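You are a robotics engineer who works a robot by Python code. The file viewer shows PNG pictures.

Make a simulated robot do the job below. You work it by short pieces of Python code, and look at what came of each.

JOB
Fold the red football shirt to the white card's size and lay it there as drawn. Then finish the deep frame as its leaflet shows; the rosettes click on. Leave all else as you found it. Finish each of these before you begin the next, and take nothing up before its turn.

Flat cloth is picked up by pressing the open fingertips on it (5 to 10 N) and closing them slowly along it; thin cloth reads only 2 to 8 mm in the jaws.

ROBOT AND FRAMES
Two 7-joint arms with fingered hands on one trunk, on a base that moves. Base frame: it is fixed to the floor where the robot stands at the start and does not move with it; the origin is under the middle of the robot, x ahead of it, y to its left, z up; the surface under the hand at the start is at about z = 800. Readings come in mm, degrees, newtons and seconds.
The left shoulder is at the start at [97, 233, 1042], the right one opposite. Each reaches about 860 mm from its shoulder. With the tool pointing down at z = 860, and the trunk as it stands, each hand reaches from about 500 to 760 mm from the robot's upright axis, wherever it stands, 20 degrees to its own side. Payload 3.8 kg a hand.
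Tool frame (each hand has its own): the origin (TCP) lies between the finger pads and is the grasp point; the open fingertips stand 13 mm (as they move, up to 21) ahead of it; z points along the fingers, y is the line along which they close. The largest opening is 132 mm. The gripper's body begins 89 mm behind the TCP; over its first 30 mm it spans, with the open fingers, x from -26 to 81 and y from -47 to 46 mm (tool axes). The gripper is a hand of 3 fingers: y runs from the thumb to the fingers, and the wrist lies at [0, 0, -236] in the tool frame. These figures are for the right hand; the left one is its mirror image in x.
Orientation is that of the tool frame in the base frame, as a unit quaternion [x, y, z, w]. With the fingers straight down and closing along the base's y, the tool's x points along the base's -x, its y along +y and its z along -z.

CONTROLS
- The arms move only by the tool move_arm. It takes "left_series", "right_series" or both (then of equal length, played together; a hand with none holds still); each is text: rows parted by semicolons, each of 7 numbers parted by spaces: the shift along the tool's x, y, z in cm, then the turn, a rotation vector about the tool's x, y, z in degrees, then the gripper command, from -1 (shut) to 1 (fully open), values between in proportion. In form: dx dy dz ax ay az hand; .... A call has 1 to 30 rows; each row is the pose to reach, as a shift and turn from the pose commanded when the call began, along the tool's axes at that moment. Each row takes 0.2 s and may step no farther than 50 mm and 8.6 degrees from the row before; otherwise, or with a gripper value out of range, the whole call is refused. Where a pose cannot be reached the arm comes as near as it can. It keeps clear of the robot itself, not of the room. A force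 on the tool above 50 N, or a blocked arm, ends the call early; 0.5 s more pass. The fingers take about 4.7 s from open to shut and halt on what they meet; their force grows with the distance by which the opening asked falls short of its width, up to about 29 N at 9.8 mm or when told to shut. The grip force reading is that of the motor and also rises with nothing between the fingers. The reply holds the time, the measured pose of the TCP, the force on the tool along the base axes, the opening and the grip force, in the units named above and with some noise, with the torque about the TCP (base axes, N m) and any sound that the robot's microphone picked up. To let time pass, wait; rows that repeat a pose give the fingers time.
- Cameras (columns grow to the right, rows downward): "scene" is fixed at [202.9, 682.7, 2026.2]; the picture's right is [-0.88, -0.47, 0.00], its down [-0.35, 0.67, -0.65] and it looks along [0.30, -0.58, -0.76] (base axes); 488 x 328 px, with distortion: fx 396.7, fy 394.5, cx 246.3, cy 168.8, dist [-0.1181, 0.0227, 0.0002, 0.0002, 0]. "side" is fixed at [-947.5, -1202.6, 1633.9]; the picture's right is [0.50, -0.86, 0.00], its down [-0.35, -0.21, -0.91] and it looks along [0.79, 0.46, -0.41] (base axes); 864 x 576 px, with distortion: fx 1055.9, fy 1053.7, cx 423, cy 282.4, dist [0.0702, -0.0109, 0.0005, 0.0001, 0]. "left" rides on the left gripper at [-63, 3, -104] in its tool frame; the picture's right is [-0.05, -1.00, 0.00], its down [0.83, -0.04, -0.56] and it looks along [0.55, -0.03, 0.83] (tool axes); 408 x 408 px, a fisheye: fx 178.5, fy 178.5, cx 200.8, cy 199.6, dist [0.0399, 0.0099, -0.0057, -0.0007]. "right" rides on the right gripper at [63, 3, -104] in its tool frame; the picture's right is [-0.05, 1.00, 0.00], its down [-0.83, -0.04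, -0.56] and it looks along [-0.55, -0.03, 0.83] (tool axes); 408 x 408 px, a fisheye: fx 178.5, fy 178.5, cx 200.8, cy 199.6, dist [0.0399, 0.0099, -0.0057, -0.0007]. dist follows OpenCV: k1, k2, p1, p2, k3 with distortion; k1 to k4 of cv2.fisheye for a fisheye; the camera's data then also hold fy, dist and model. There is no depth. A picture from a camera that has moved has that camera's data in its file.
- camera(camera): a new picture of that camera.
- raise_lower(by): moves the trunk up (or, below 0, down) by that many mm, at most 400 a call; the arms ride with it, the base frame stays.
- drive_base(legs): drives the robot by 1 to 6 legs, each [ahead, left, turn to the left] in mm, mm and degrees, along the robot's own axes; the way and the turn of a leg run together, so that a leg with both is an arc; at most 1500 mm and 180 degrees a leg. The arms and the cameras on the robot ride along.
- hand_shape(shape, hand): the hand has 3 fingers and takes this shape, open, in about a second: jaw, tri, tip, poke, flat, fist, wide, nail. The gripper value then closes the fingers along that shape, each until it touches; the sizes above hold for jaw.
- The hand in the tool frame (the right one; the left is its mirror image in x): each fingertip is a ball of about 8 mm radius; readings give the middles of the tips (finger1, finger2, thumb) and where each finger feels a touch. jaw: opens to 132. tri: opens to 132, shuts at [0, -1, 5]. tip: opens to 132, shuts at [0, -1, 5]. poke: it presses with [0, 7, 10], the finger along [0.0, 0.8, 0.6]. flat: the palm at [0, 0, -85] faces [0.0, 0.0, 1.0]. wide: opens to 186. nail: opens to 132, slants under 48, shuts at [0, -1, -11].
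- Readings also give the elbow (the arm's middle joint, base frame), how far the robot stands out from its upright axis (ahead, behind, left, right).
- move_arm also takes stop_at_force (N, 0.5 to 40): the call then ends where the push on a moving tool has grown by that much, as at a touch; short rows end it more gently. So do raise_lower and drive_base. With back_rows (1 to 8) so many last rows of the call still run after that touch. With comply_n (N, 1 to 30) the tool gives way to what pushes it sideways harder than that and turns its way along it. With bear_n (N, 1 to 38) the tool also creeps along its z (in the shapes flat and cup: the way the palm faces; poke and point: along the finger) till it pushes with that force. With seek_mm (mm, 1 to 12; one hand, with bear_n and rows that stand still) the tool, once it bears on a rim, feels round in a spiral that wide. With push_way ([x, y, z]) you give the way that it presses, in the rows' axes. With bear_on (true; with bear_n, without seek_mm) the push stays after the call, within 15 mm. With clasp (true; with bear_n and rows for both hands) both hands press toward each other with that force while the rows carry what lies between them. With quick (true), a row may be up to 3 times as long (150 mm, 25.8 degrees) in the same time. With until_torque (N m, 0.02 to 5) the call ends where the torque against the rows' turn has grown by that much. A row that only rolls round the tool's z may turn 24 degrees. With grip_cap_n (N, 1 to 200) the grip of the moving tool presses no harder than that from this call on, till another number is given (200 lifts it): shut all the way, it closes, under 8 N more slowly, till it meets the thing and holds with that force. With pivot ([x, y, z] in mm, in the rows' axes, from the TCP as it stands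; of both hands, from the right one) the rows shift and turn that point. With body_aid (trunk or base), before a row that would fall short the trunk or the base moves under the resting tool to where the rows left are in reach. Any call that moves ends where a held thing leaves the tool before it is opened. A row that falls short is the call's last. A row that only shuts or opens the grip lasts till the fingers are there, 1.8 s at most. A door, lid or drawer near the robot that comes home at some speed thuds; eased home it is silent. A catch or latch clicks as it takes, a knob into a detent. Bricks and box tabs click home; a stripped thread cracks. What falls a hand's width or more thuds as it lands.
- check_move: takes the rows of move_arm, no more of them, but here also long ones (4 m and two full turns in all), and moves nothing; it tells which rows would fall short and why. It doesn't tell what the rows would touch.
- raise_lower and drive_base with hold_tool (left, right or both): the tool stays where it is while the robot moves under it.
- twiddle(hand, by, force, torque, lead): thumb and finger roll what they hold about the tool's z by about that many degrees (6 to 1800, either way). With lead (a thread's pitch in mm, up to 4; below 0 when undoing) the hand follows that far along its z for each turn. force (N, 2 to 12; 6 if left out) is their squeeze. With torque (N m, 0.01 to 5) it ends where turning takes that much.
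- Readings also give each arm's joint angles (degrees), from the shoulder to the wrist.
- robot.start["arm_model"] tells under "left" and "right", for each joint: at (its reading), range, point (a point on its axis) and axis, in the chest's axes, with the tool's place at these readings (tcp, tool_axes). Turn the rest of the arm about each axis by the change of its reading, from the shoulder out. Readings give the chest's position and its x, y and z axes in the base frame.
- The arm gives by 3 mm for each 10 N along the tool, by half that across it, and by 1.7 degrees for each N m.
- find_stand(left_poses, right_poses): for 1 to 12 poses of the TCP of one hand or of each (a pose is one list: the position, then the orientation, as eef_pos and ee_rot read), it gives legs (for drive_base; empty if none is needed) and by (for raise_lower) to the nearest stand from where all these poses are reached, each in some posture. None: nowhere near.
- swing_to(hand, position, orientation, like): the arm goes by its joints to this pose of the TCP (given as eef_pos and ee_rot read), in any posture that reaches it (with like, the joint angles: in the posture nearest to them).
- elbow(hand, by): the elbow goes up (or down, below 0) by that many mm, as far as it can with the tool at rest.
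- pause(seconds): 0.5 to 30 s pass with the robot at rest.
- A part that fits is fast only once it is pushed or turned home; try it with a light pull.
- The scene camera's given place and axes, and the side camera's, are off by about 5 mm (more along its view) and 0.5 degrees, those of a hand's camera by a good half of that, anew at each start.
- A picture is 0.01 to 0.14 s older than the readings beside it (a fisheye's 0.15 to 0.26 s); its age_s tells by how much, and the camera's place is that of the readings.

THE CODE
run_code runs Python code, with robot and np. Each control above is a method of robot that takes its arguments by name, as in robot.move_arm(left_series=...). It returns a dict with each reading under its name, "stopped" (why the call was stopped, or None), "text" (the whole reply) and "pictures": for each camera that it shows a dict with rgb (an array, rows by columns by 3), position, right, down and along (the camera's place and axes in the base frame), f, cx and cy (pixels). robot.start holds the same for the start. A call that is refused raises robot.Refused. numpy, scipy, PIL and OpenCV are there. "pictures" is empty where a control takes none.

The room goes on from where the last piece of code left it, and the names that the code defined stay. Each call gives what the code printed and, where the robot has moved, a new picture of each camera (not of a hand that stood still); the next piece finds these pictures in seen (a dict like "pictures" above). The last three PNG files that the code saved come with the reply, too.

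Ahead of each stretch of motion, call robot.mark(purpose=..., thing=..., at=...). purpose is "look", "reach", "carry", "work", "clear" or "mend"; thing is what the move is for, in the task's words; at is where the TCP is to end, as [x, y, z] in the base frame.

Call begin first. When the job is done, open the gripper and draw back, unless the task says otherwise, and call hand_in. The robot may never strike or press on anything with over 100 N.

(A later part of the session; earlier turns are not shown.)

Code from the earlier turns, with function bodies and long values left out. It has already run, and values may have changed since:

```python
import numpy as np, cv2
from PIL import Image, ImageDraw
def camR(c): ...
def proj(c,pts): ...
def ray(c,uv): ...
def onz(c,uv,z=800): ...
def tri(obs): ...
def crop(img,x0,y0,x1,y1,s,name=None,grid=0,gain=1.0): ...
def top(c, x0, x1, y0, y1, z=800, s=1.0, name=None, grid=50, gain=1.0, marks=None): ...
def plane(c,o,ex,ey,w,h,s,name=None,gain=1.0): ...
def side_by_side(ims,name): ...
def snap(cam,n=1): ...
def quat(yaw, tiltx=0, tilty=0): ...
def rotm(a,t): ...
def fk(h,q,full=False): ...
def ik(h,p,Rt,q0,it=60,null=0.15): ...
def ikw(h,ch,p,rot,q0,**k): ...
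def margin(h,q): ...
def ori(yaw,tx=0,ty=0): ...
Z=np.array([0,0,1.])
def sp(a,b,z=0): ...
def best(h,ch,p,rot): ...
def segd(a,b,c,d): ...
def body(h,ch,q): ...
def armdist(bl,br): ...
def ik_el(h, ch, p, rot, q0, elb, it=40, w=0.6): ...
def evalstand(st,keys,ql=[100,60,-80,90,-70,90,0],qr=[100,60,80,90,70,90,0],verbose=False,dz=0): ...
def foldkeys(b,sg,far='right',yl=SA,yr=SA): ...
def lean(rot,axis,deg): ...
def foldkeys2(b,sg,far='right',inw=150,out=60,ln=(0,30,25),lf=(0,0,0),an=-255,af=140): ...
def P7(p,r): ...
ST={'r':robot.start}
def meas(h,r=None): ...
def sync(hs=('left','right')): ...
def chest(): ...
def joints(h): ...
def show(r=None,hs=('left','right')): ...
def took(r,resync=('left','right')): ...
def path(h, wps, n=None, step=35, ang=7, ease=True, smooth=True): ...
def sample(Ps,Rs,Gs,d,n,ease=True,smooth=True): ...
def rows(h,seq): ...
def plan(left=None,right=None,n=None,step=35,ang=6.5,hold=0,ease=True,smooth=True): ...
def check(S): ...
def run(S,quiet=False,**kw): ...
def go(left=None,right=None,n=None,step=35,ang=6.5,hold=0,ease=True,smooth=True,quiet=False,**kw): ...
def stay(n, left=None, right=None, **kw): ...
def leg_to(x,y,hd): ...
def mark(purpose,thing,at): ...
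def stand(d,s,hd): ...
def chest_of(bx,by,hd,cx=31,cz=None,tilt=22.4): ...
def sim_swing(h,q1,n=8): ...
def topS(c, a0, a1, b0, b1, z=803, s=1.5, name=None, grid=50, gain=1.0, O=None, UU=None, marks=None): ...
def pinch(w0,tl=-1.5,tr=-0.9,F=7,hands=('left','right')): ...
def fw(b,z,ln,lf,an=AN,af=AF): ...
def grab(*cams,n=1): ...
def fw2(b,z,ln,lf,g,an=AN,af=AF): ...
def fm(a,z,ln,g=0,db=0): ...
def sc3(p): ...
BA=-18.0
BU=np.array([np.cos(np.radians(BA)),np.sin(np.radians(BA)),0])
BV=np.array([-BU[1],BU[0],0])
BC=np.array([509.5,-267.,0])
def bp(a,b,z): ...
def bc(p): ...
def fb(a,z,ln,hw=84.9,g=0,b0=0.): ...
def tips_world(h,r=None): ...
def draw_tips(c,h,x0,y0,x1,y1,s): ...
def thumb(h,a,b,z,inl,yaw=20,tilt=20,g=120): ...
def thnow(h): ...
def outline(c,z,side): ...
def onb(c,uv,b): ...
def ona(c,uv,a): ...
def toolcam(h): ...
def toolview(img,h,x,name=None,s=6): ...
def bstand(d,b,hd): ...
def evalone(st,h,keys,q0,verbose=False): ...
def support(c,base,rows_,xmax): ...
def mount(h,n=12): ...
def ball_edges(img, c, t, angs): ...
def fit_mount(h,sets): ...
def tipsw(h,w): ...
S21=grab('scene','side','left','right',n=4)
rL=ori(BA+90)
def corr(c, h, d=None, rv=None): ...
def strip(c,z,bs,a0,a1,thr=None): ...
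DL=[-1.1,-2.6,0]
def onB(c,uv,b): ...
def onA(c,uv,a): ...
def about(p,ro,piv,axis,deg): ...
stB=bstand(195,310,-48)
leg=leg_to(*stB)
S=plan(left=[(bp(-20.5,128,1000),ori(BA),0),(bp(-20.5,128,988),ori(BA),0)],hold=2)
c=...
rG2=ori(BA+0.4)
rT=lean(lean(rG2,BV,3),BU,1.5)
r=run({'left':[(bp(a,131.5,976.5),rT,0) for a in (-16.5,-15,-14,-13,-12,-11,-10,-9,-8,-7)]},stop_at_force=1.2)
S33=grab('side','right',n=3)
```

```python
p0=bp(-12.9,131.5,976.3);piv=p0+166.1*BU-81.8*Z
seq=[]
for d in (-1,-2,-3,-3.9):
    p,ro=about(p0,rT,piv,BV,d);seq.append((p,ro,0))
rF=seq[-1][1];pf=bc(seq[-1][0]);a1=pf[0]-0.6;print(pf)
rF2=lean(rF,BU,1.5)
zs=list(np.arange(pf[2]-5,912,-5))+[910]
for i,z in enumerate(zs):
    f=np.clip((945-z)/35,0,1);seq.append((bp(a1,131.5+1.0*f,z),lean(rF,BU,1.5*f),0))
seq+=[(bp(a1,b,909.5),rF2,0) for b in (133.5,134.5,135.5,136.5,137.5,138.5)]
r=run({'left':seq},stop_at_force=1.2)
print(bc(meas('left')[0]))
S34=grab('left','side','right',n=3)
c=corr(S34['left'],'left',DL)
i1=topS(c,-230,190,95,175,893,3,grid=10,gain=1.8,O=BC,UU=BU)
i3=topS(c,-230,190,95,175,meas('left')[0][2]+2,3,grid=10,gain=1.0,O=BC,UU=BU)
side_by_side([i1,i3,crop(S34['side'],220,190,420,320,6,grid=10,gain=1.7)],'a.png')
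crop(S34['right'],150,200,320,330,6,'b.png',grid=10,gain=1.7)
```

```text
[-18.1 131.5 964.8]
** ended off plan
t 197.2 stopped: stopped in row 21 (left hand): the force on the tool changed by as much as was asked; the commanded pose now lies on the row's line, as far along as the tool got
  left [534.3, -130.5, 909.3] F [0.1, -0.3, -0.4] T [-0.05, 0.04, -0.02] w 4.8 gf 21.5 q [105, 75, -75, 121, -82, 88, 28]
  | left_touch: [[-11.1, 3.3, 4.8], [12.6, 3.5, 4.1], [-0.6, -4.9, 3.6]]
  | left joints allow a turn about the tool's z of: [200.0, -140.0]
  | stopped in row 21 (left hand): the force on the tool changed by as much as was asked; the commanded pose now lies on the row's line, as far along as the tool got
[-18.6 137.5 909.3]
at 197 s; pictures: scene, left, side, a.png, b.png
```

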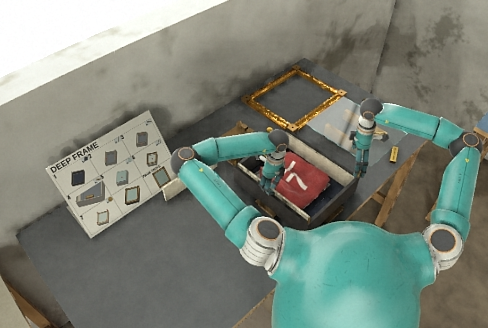

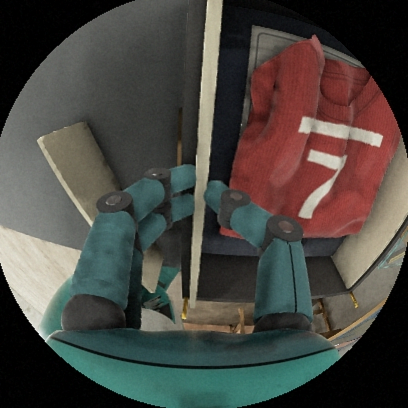

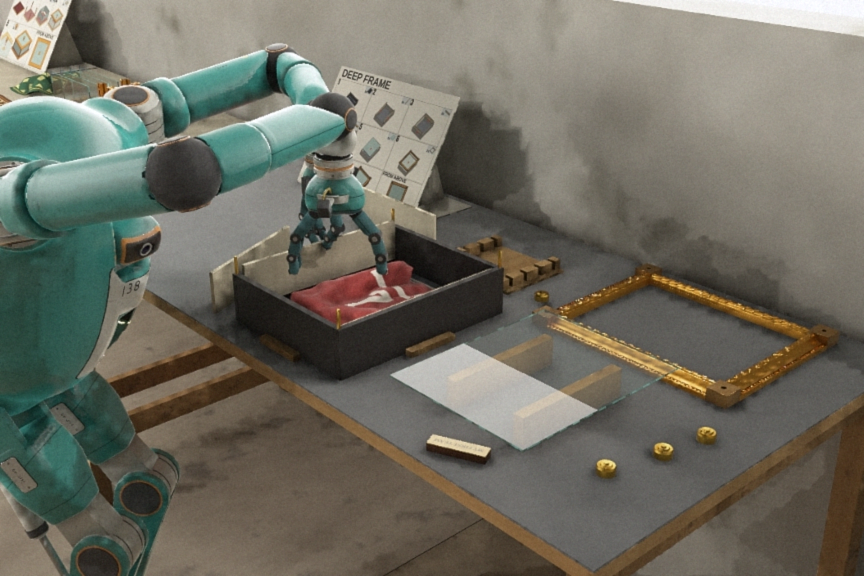

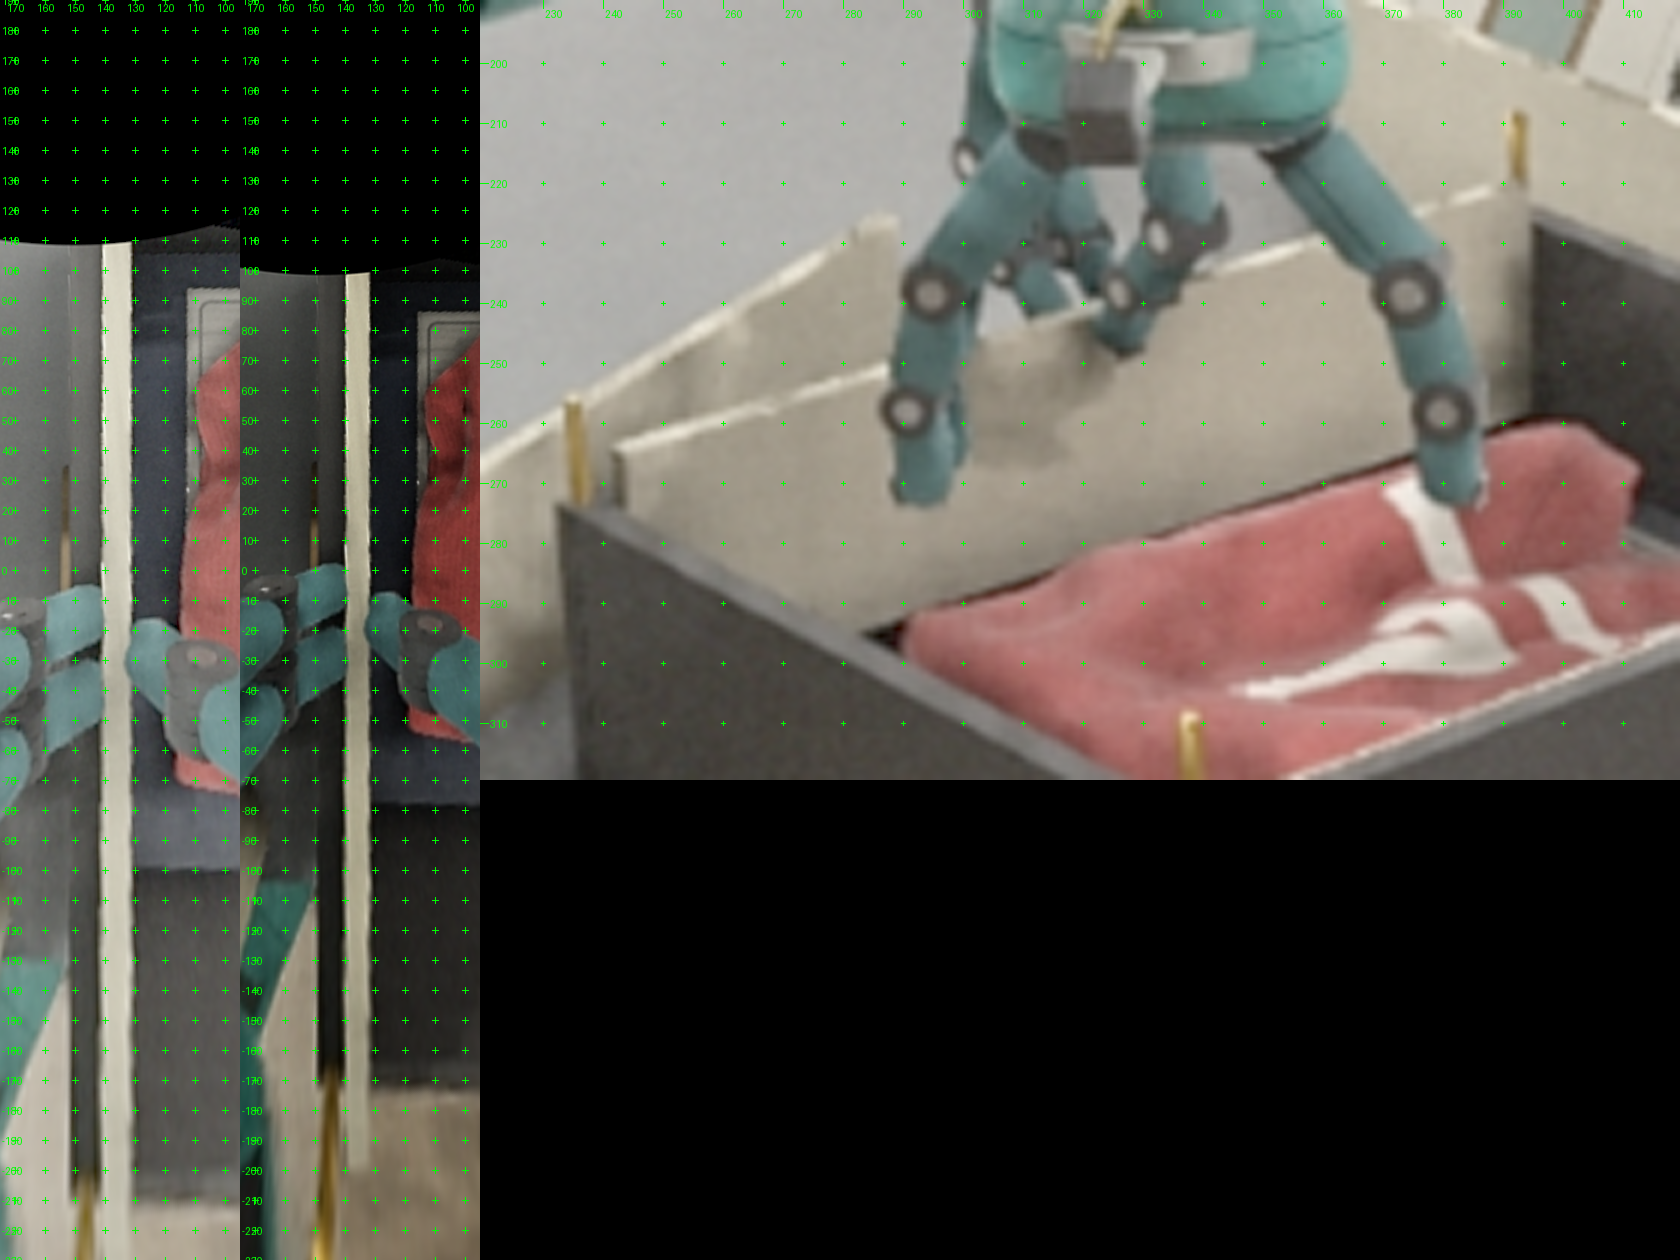

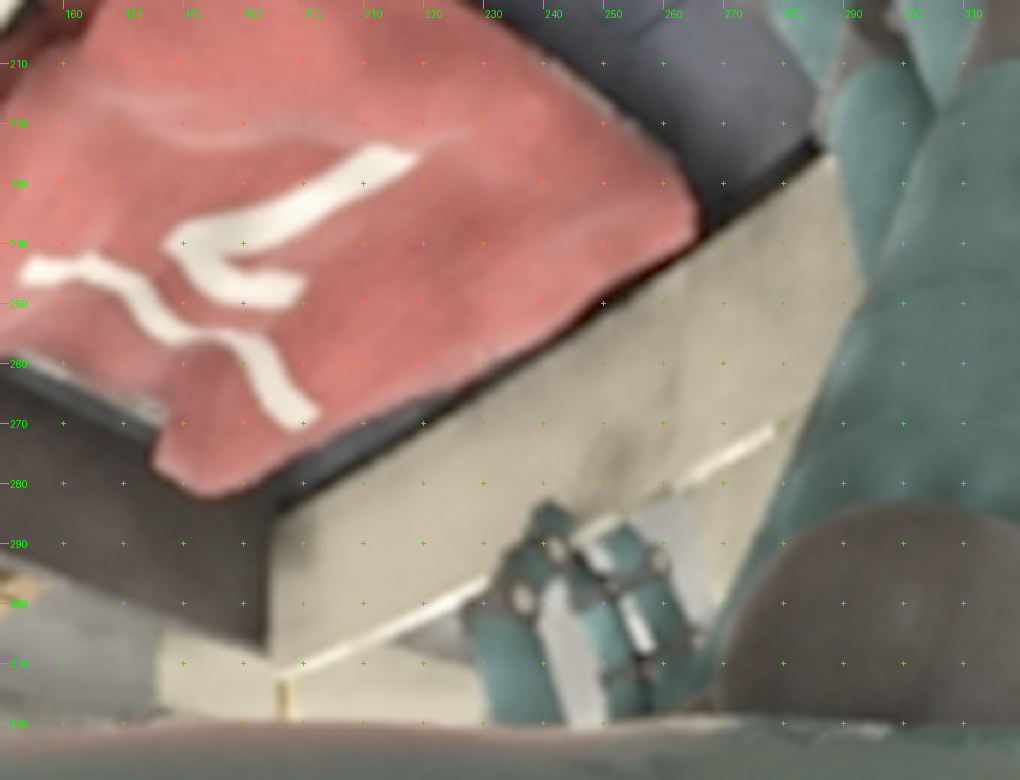

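```python
r=run({'left':[(bp(a1,137.5,908.5),rF2,0)]+[(bp(a1,137.5,908.5),rF2,16)]*3})
S35=grab('left','side','right',n=4)
c=corr(S35['left'],'left',DL)
i1=topS(c,-230,190,95,175,892,3,grid=10,gain=1.8,O=BC,UU=BU)
side_by_side([i1,crop(S35['side'],220,190,420,320,7,grid=10,gain=1.7)],'a.png')
crop(S35['right'],150,200,320,330,6,'b.png',grid=10,gain=1.7)
```

```text
t 198.8 stopped: None
  left [534.3, -130.5, 909.4] F [0.1, 0.1, 0.4] T [-0.01, 0.02, -0.01] w 16.0 gf 0.1 q [105, 75, -75, 121, -82, 88, 28]
  | left_mean force: [0.2, 0.03, 0.45]
  | right_mean force: [-0.61, -0.49, 0.41]
  | left joints allow a turn about the tool's z of: [200.0, -140.0]
at 199 s; pictures: scene, left, side, a.png, b.png
```

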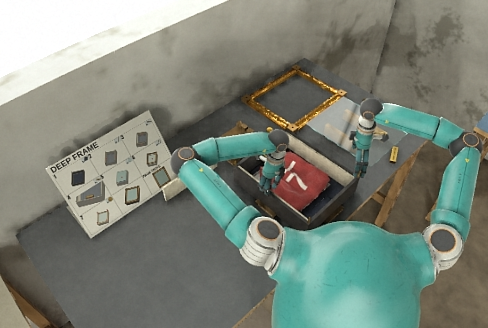

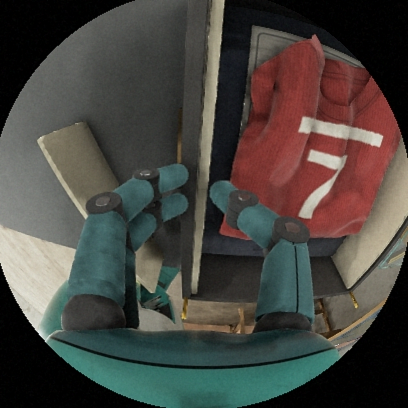

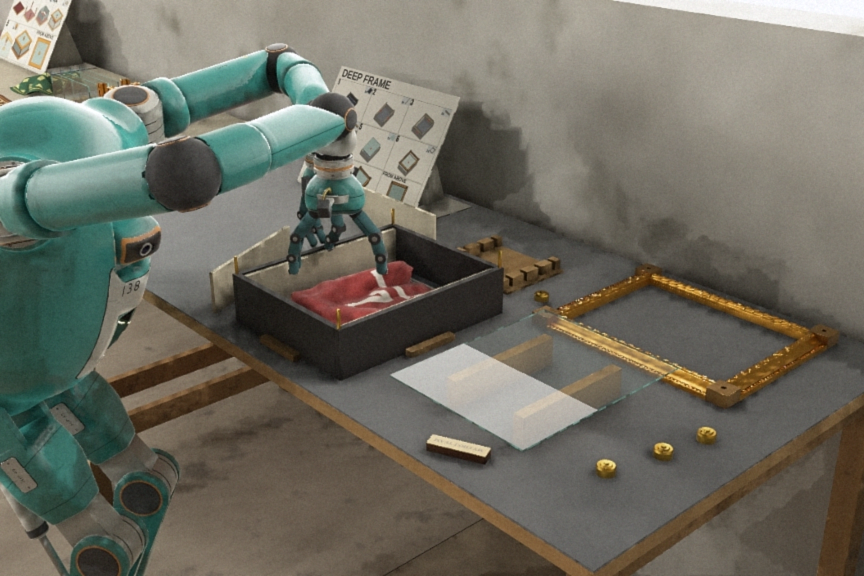

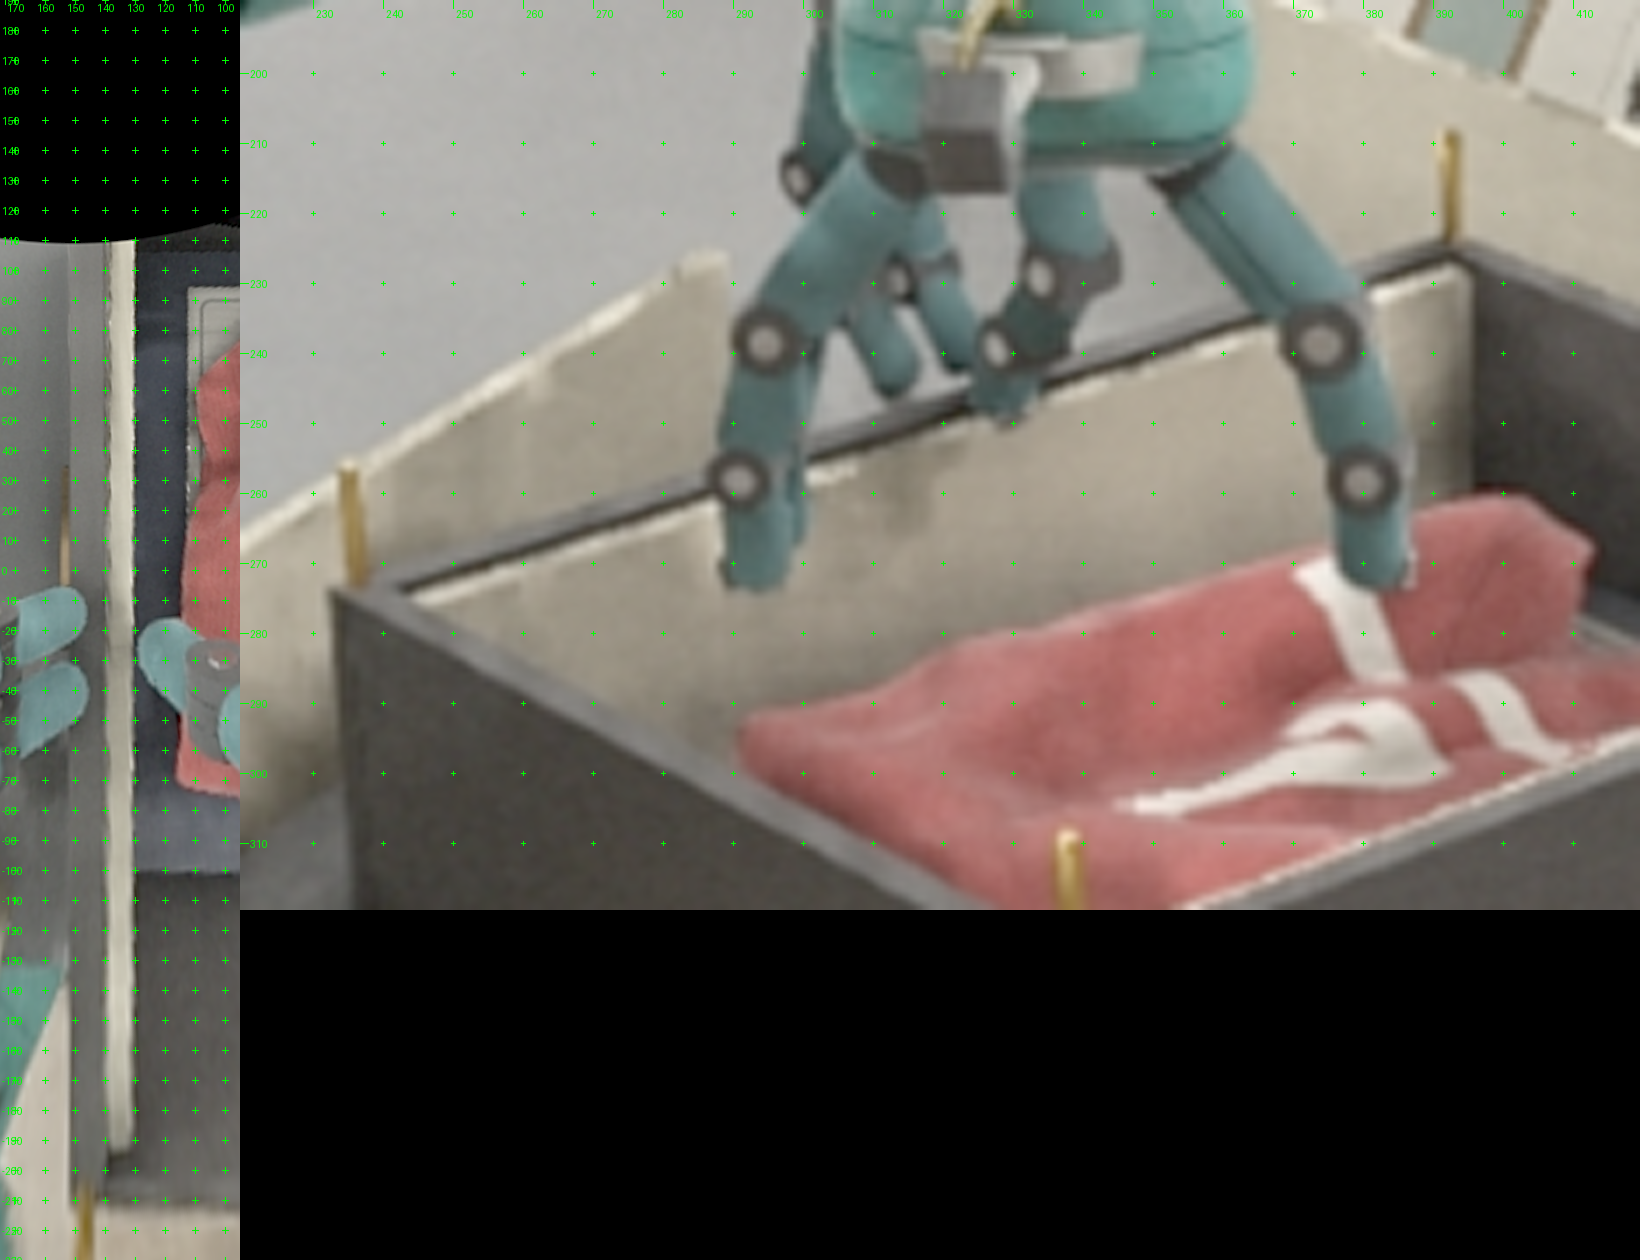

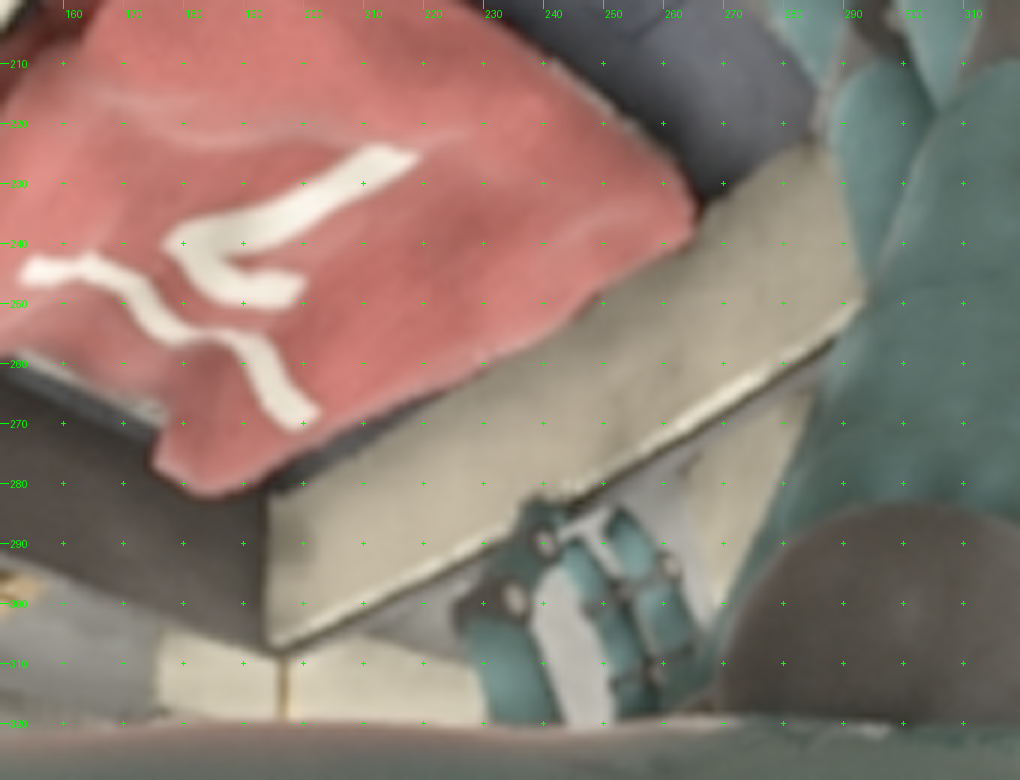

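```python
S36=grab('scene','side',n=6)
side_by_side([crop(S21['scene'],30,100,230,250,5,grid=10,gain=1.3),crop(S36['side'],290,55,490,255,4,grid=10,gain=1.3)],'a.png')
cs=S21['scene']
print('leaflet bottom-left',bc(onz(cs,(91,237.5),800)))
print('leaflet top right',tri([(cs,(148,110.5)),(S36['side'],(459.5,97))])[1],bc(tri([(cs,(148,110.5)),(S36['side'],(459.5,97))])[0]))
print('leaflet top left',tri([(cs,(45.5,167.5)),(S36['side'],(340.5,66))])[1],bc(tri([(cs,(45.5,167.5)),(S36['side'],(340.5,66))])[0]))
print('S1 top ends',bc(onz(cs,(162.5,187),880)),bc(onz(cs,(215.3,152.8),880)))
```

```text
leaflet bottom-left [325.5 705.1 800. ]
leaflet top right [0.2 0.2] [ 470.3  290.9 1060.2]
leaflet top left [5.1 5.1] [ 469.8  705.3 1062.1]
S1 top ends [272.1 404.5 880. ] [265.9 150.6 880. ]
at 199 s; pictures: a.png
```

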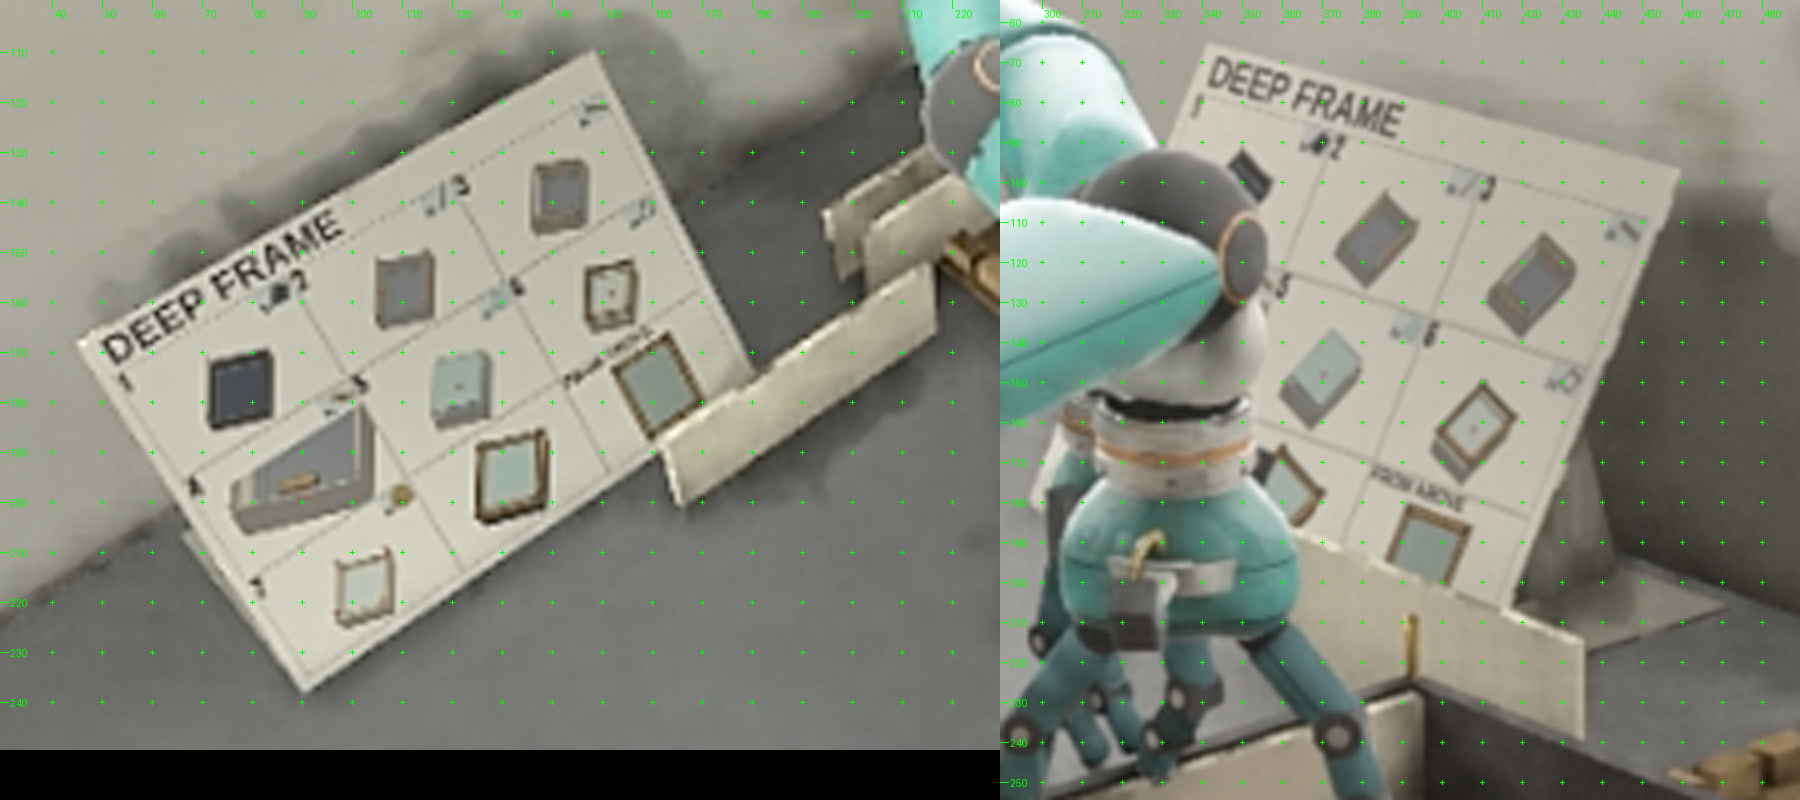

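```python
mark('clear','long liner',bp(-15,137,945))
wps=[(bp(-17,137,938),ori(BA),28),(bp(40,165,968),ori(BA+20),28),(bp(220,258,968),ori(BA+82),28),(bp(267,277,942),rL,28),(bp(270,278,928),rL,28)]
S=plan(left=wps,step=34,ang=6.5,hold=2);c=check(S)
if 'every row' in c['text']:
    mark('reach','short liner',bp(270,278,884))
    run(S)
    S37=grab('left','side','scene',n=6)
    c=corr(S37['left'],'left',DL)
    print(bc(c['position']),bc(meas('left')[0]))
    im=topS(c,240,300,130,430,886,5,grid=10,gain=1.0,O=BC,UU=BU);im.save('a.png')
    crop(S37['left'],0,0,408,408,3,'b.png',grid=20)
    print(strip(c,886,(395,370,340,310,280,200,170),258,285))
```

```text
check: every row is in reach
left fingertips at the last pose, as now bent (base frame): [[841.0, -69.0, 924.0], [834.0, -92.0, 924.0], [868.0, -91.0, 925.0]]
t 203.0 stopped: None
  left [852.4, -85.4, 928.0] F [0.1, -0.1, 0.3] T [0.01, 0.02, -0.01] w 27.8 gf 0.1 q [97, 93, -77, 77, -77, 86, 54]
  | left_mean force: [0.29, -0.13, 0.35]
  | right_mean force: [-0.29, -0.37, 0.33]
  | left joints allow a turn about the tool's z of: [220.0, -120.0]
[ 268.8  343.3 1031.9] [270.  278.7 928. ]
[(395, np.float64(270.7), np.float64(278.9), np.float64(274.8)), (370, np.float64(270.6), np.float64(278.7), np.float64(274.7)), (340, np.float64(269.9), np.float64(278.3), np.float64(274.1)), (310, np.float64(269.7), np.float64(277.8), np.float64(273.8)), (280, np.float64(269.2), np.float64(277.8), np.float64(273.5)), (200, np.float64(268.7), np.float64(277.0), np.float64(272.9)), (170, np.float64(268.4), np.float64(277.0), np.float64(272.7))]
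at 203 s; pictures: scene, left, side, a.png, b.png
```

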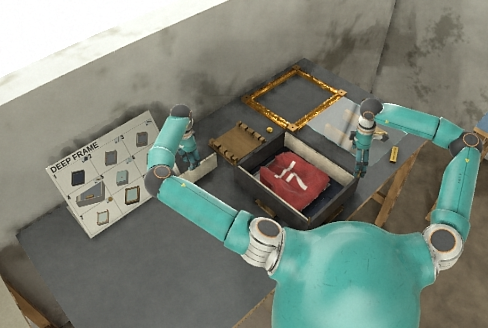

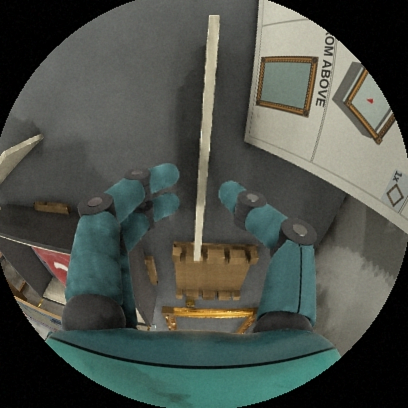

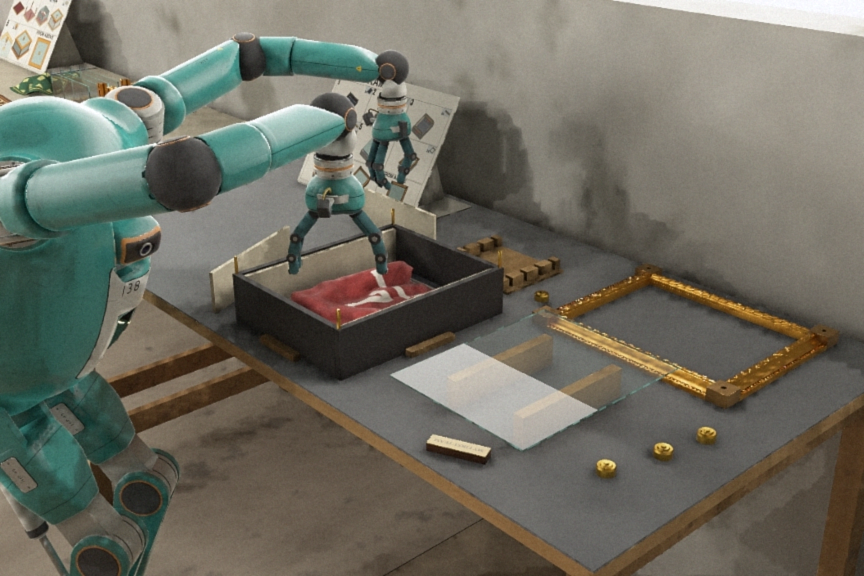

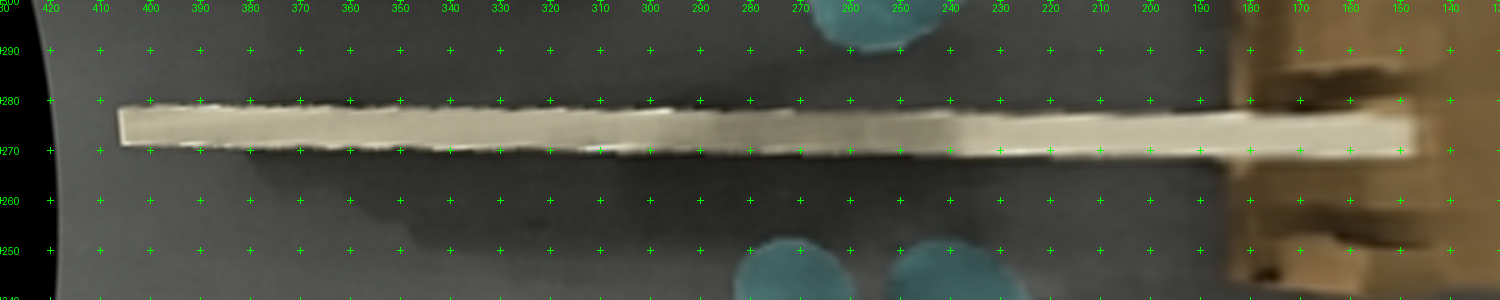

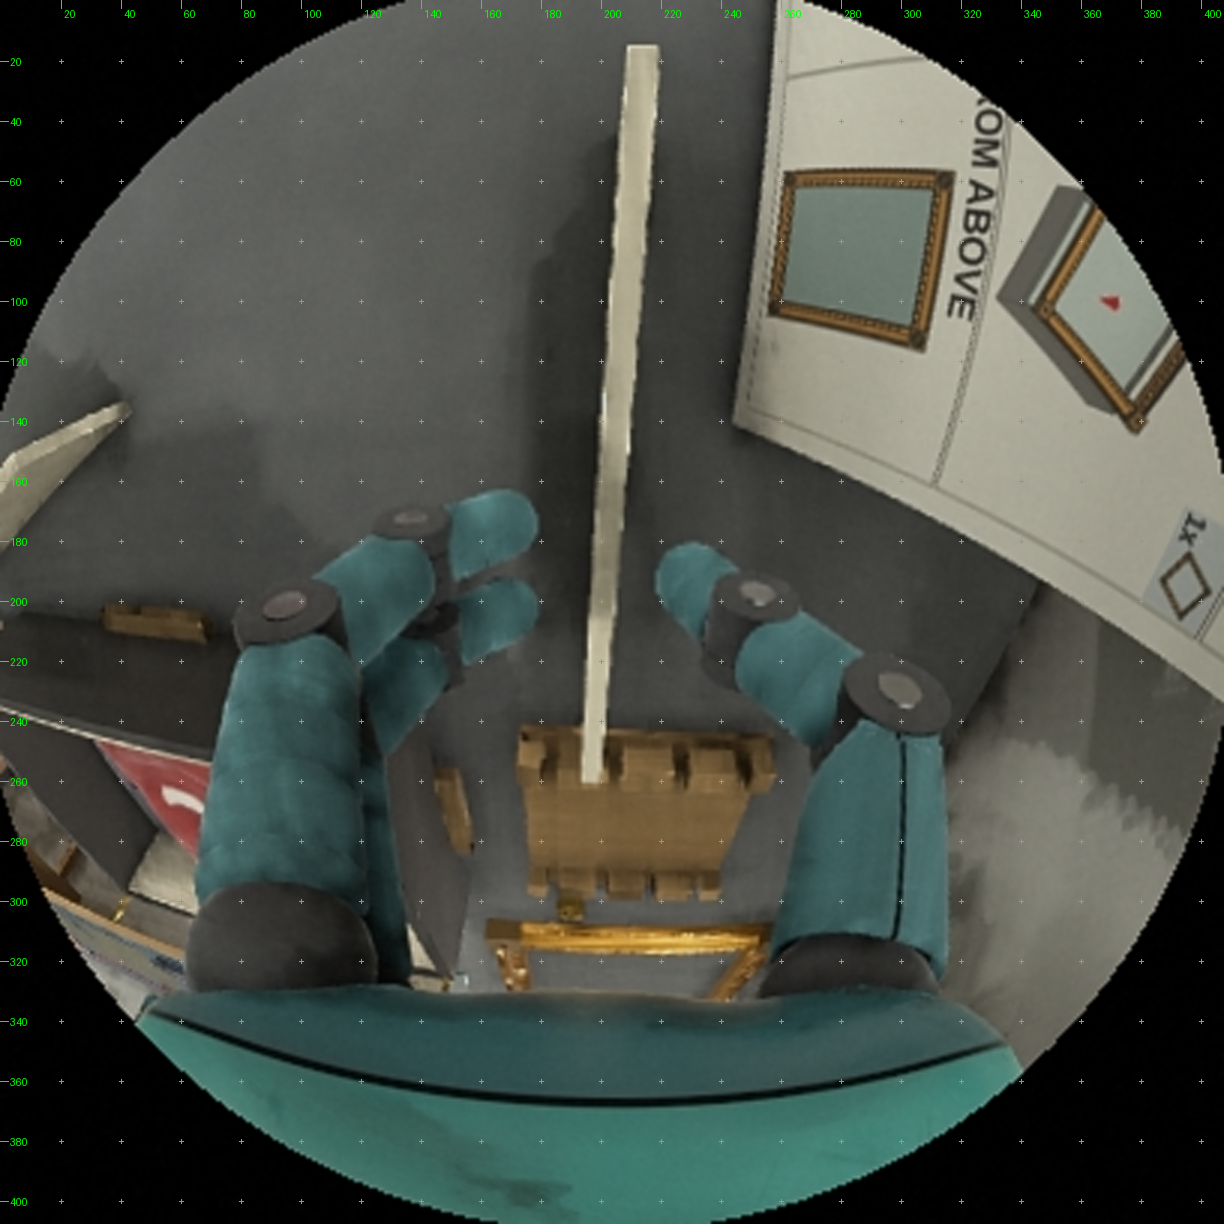

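```python
rS=ori(BA+89.5)
run({'left':[(bp(272.5,277,915),rS,22),(bp(272.8,276.3,898),rS,22),(bp(272.8,276.3,887),rS,22),(bp(272.8,276.3,883),rS,22)]+[(bp(272.8,276.3,883),rS,0)]*5},grip_cap_n=22)
print(ST['r']['left_fingertips'])
S38=grab('left','side',n=2)
side_by_side([draw_tips(S38['left'],'left',140,120,270,330,5),crop(S38['side'],330,130,460,260,7)],'a.png')
```

```text
t 205.9 stopped: None
  left [853.8, -88.1, 883.4] F [0.3, -0.1, 0.3] T [0.02, 0.05, -0.01] w 2.8 gf 21.6 q [92, 91, -78, 77, -78, 80, 53]
  | left_mean force: [0.32, -0.05, 0.46]
  | left_touch: [[-10.5, 4.4, 5.3], [12.1, 5.4, 5.8], [0.0, -4.0, 4.2]]
  | right_mean force: [-0.29, -0.37, 0.34]
  | left joints allow a turn about the tool's z of: [220.0, -120.0]
[[-11.8, 9.3, 4.3], [11.7, 10.0, 5.3], [-0.5, -9.5, 3.8]]
at 206 s; pictures: scene, left, side, a.png
```

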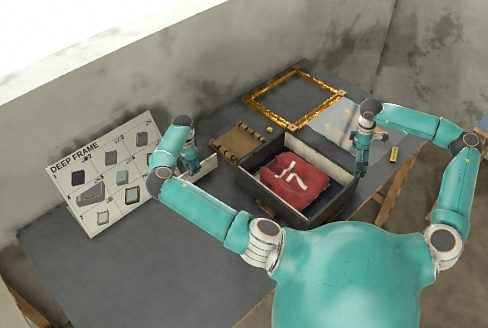

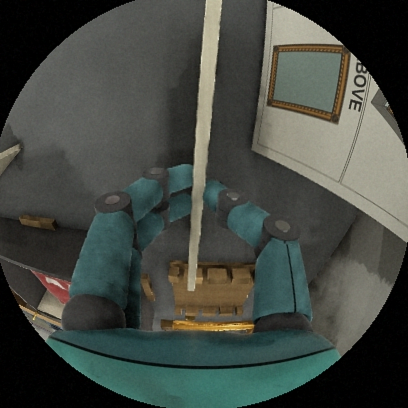

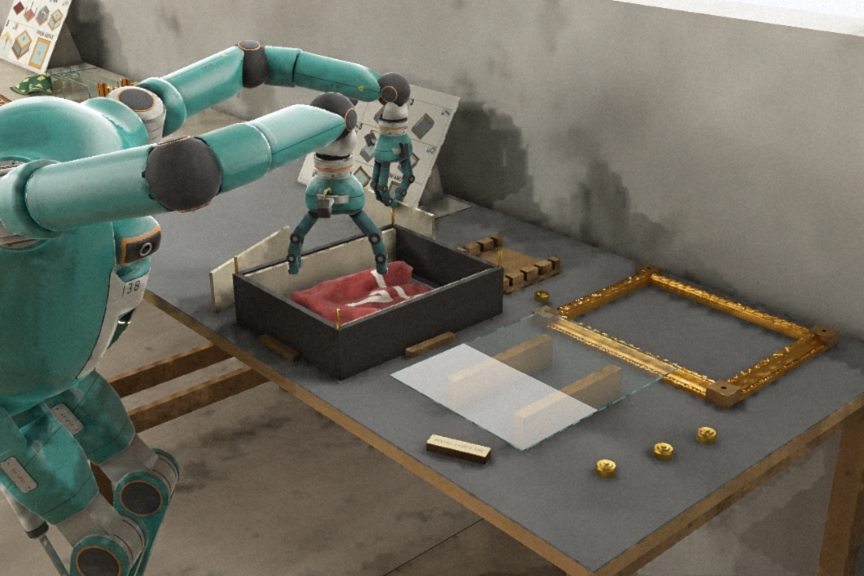

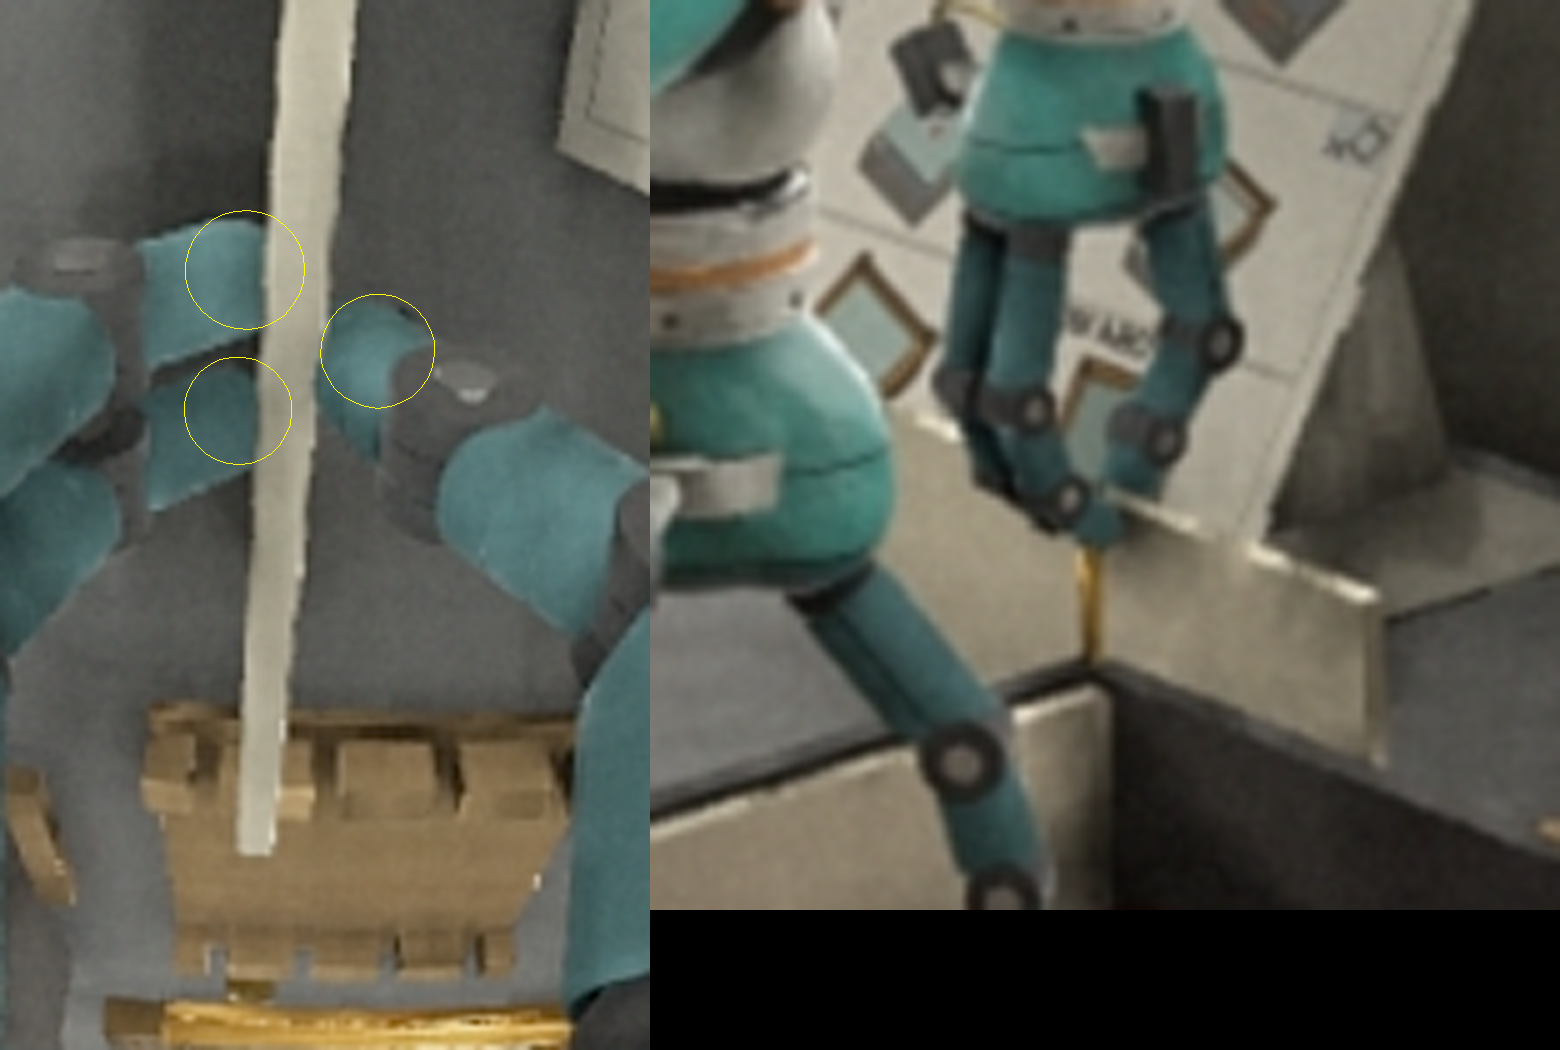

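```python
c1=corr(S37['left'],'left',DL);c2=corr(S38['left'],'left',DL)
for z in (883,885,887): print(z,bc(onz(c1,(196.6,260.2),z)),bc(onz(c2,(191,290.7),z)),bc(onz(c1,(213.5,14.3),z)))
mark('carry','short liner',bp(146,0,907))
wps=[(bp(272.8,276.3,905),rS,0),(bp(268,255,975),rS,0),(bp(225,130,1018),rL,0),(bp(150,12,1015),rL,0),(bp(140,0,988),rL,0)]
S=plan(left=wps,step=32,ang=6,hold=2);c=check(S)
for p,ro,g in S['left']: print(bc(p),end=' ')
if 'every row' in c['text']:
    run(S)
    S39=grab('left','side','right',n=6)
    c=corr(S39['left'],'left',DL)
    print(bc(c['position']),bc(meas('left')[0]))
    o=Image.new('RGB',(1600,1200))
    for i,z in enumerate((890,818,990)): o.paste(topS(c,105,185,-160,160,z,5,grid=10,gain=1.8 if i<2 else 1,O=BC,UU=BU),(0,400*i))
    o.save('a.png')
    crop(S39['side'],360,160,520,300,8,'b.png',grid=10,gain=1.6)
```

```text
883 [273.1 143.9 883. ] [268.5 138.3 883. ] [274.5 407.5 883. ]
885 [273.1 146.6 885. ] [268.5 142.2 885. ] [274.5 406.7 885. ]
887 [273.  149.3 887. ] [268.6 146.2 887. ] [274.4 405.8 887. ]
check: every row is in reach
left fingertips at the last pose, as now bent (base frame): [[638.0, -296.0, 984.0], [630.0, -318.0, 984.0], [652.0, -313.0, 985.0]]
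[272.8 276.3 894.1] [272.6 275.3 918.6] [270.8 267.1 951.6] [267.9 254.7 975.3] [262.8 235.8 989.8] [ 254.4  208.2 1002.3] [ 243.7  176.4 1011.8] [ 231.7  145.1 1017.2] [ 218.7  117.5 1018. ] [ 202.2   88.6 1017.8] [ 183.9   59.8 1017.3] [ 166.2   33.9 1016.5] [ 151.5   14.  1015.2] [ 143.2    3.6 1000.3] [140.  -0. 988.] [140.  -0. 988.] [140.  -0. 988.] t 209.4 stopped: None
  left [642.9, -310.1, 988.6] F [0.4, 0.0, -0.3] T [0.01, 0.06, 0.0] w 2.8 gf 21.9 q [115, 55, -77, 61, -81, 97, 80]
  | left_mean force: [0.08, -0.05, -0.71]
  | left_touch: [[-11.1, 3.9, 5.1], [12.1, 5.3, 6.0], [0.7, -4.7, 4.4]]
  | right_mean force: [-0.4, -0.6, 0.43]
  | left joints allow a turn about the tool's z of: [250.0, -90.0]
[ 138.9   64.6 1092.2] [1.402e+02 2.000e-01 9.886e+02]
at 209 s; pictures: scene, left, side, a.png, b.png
```

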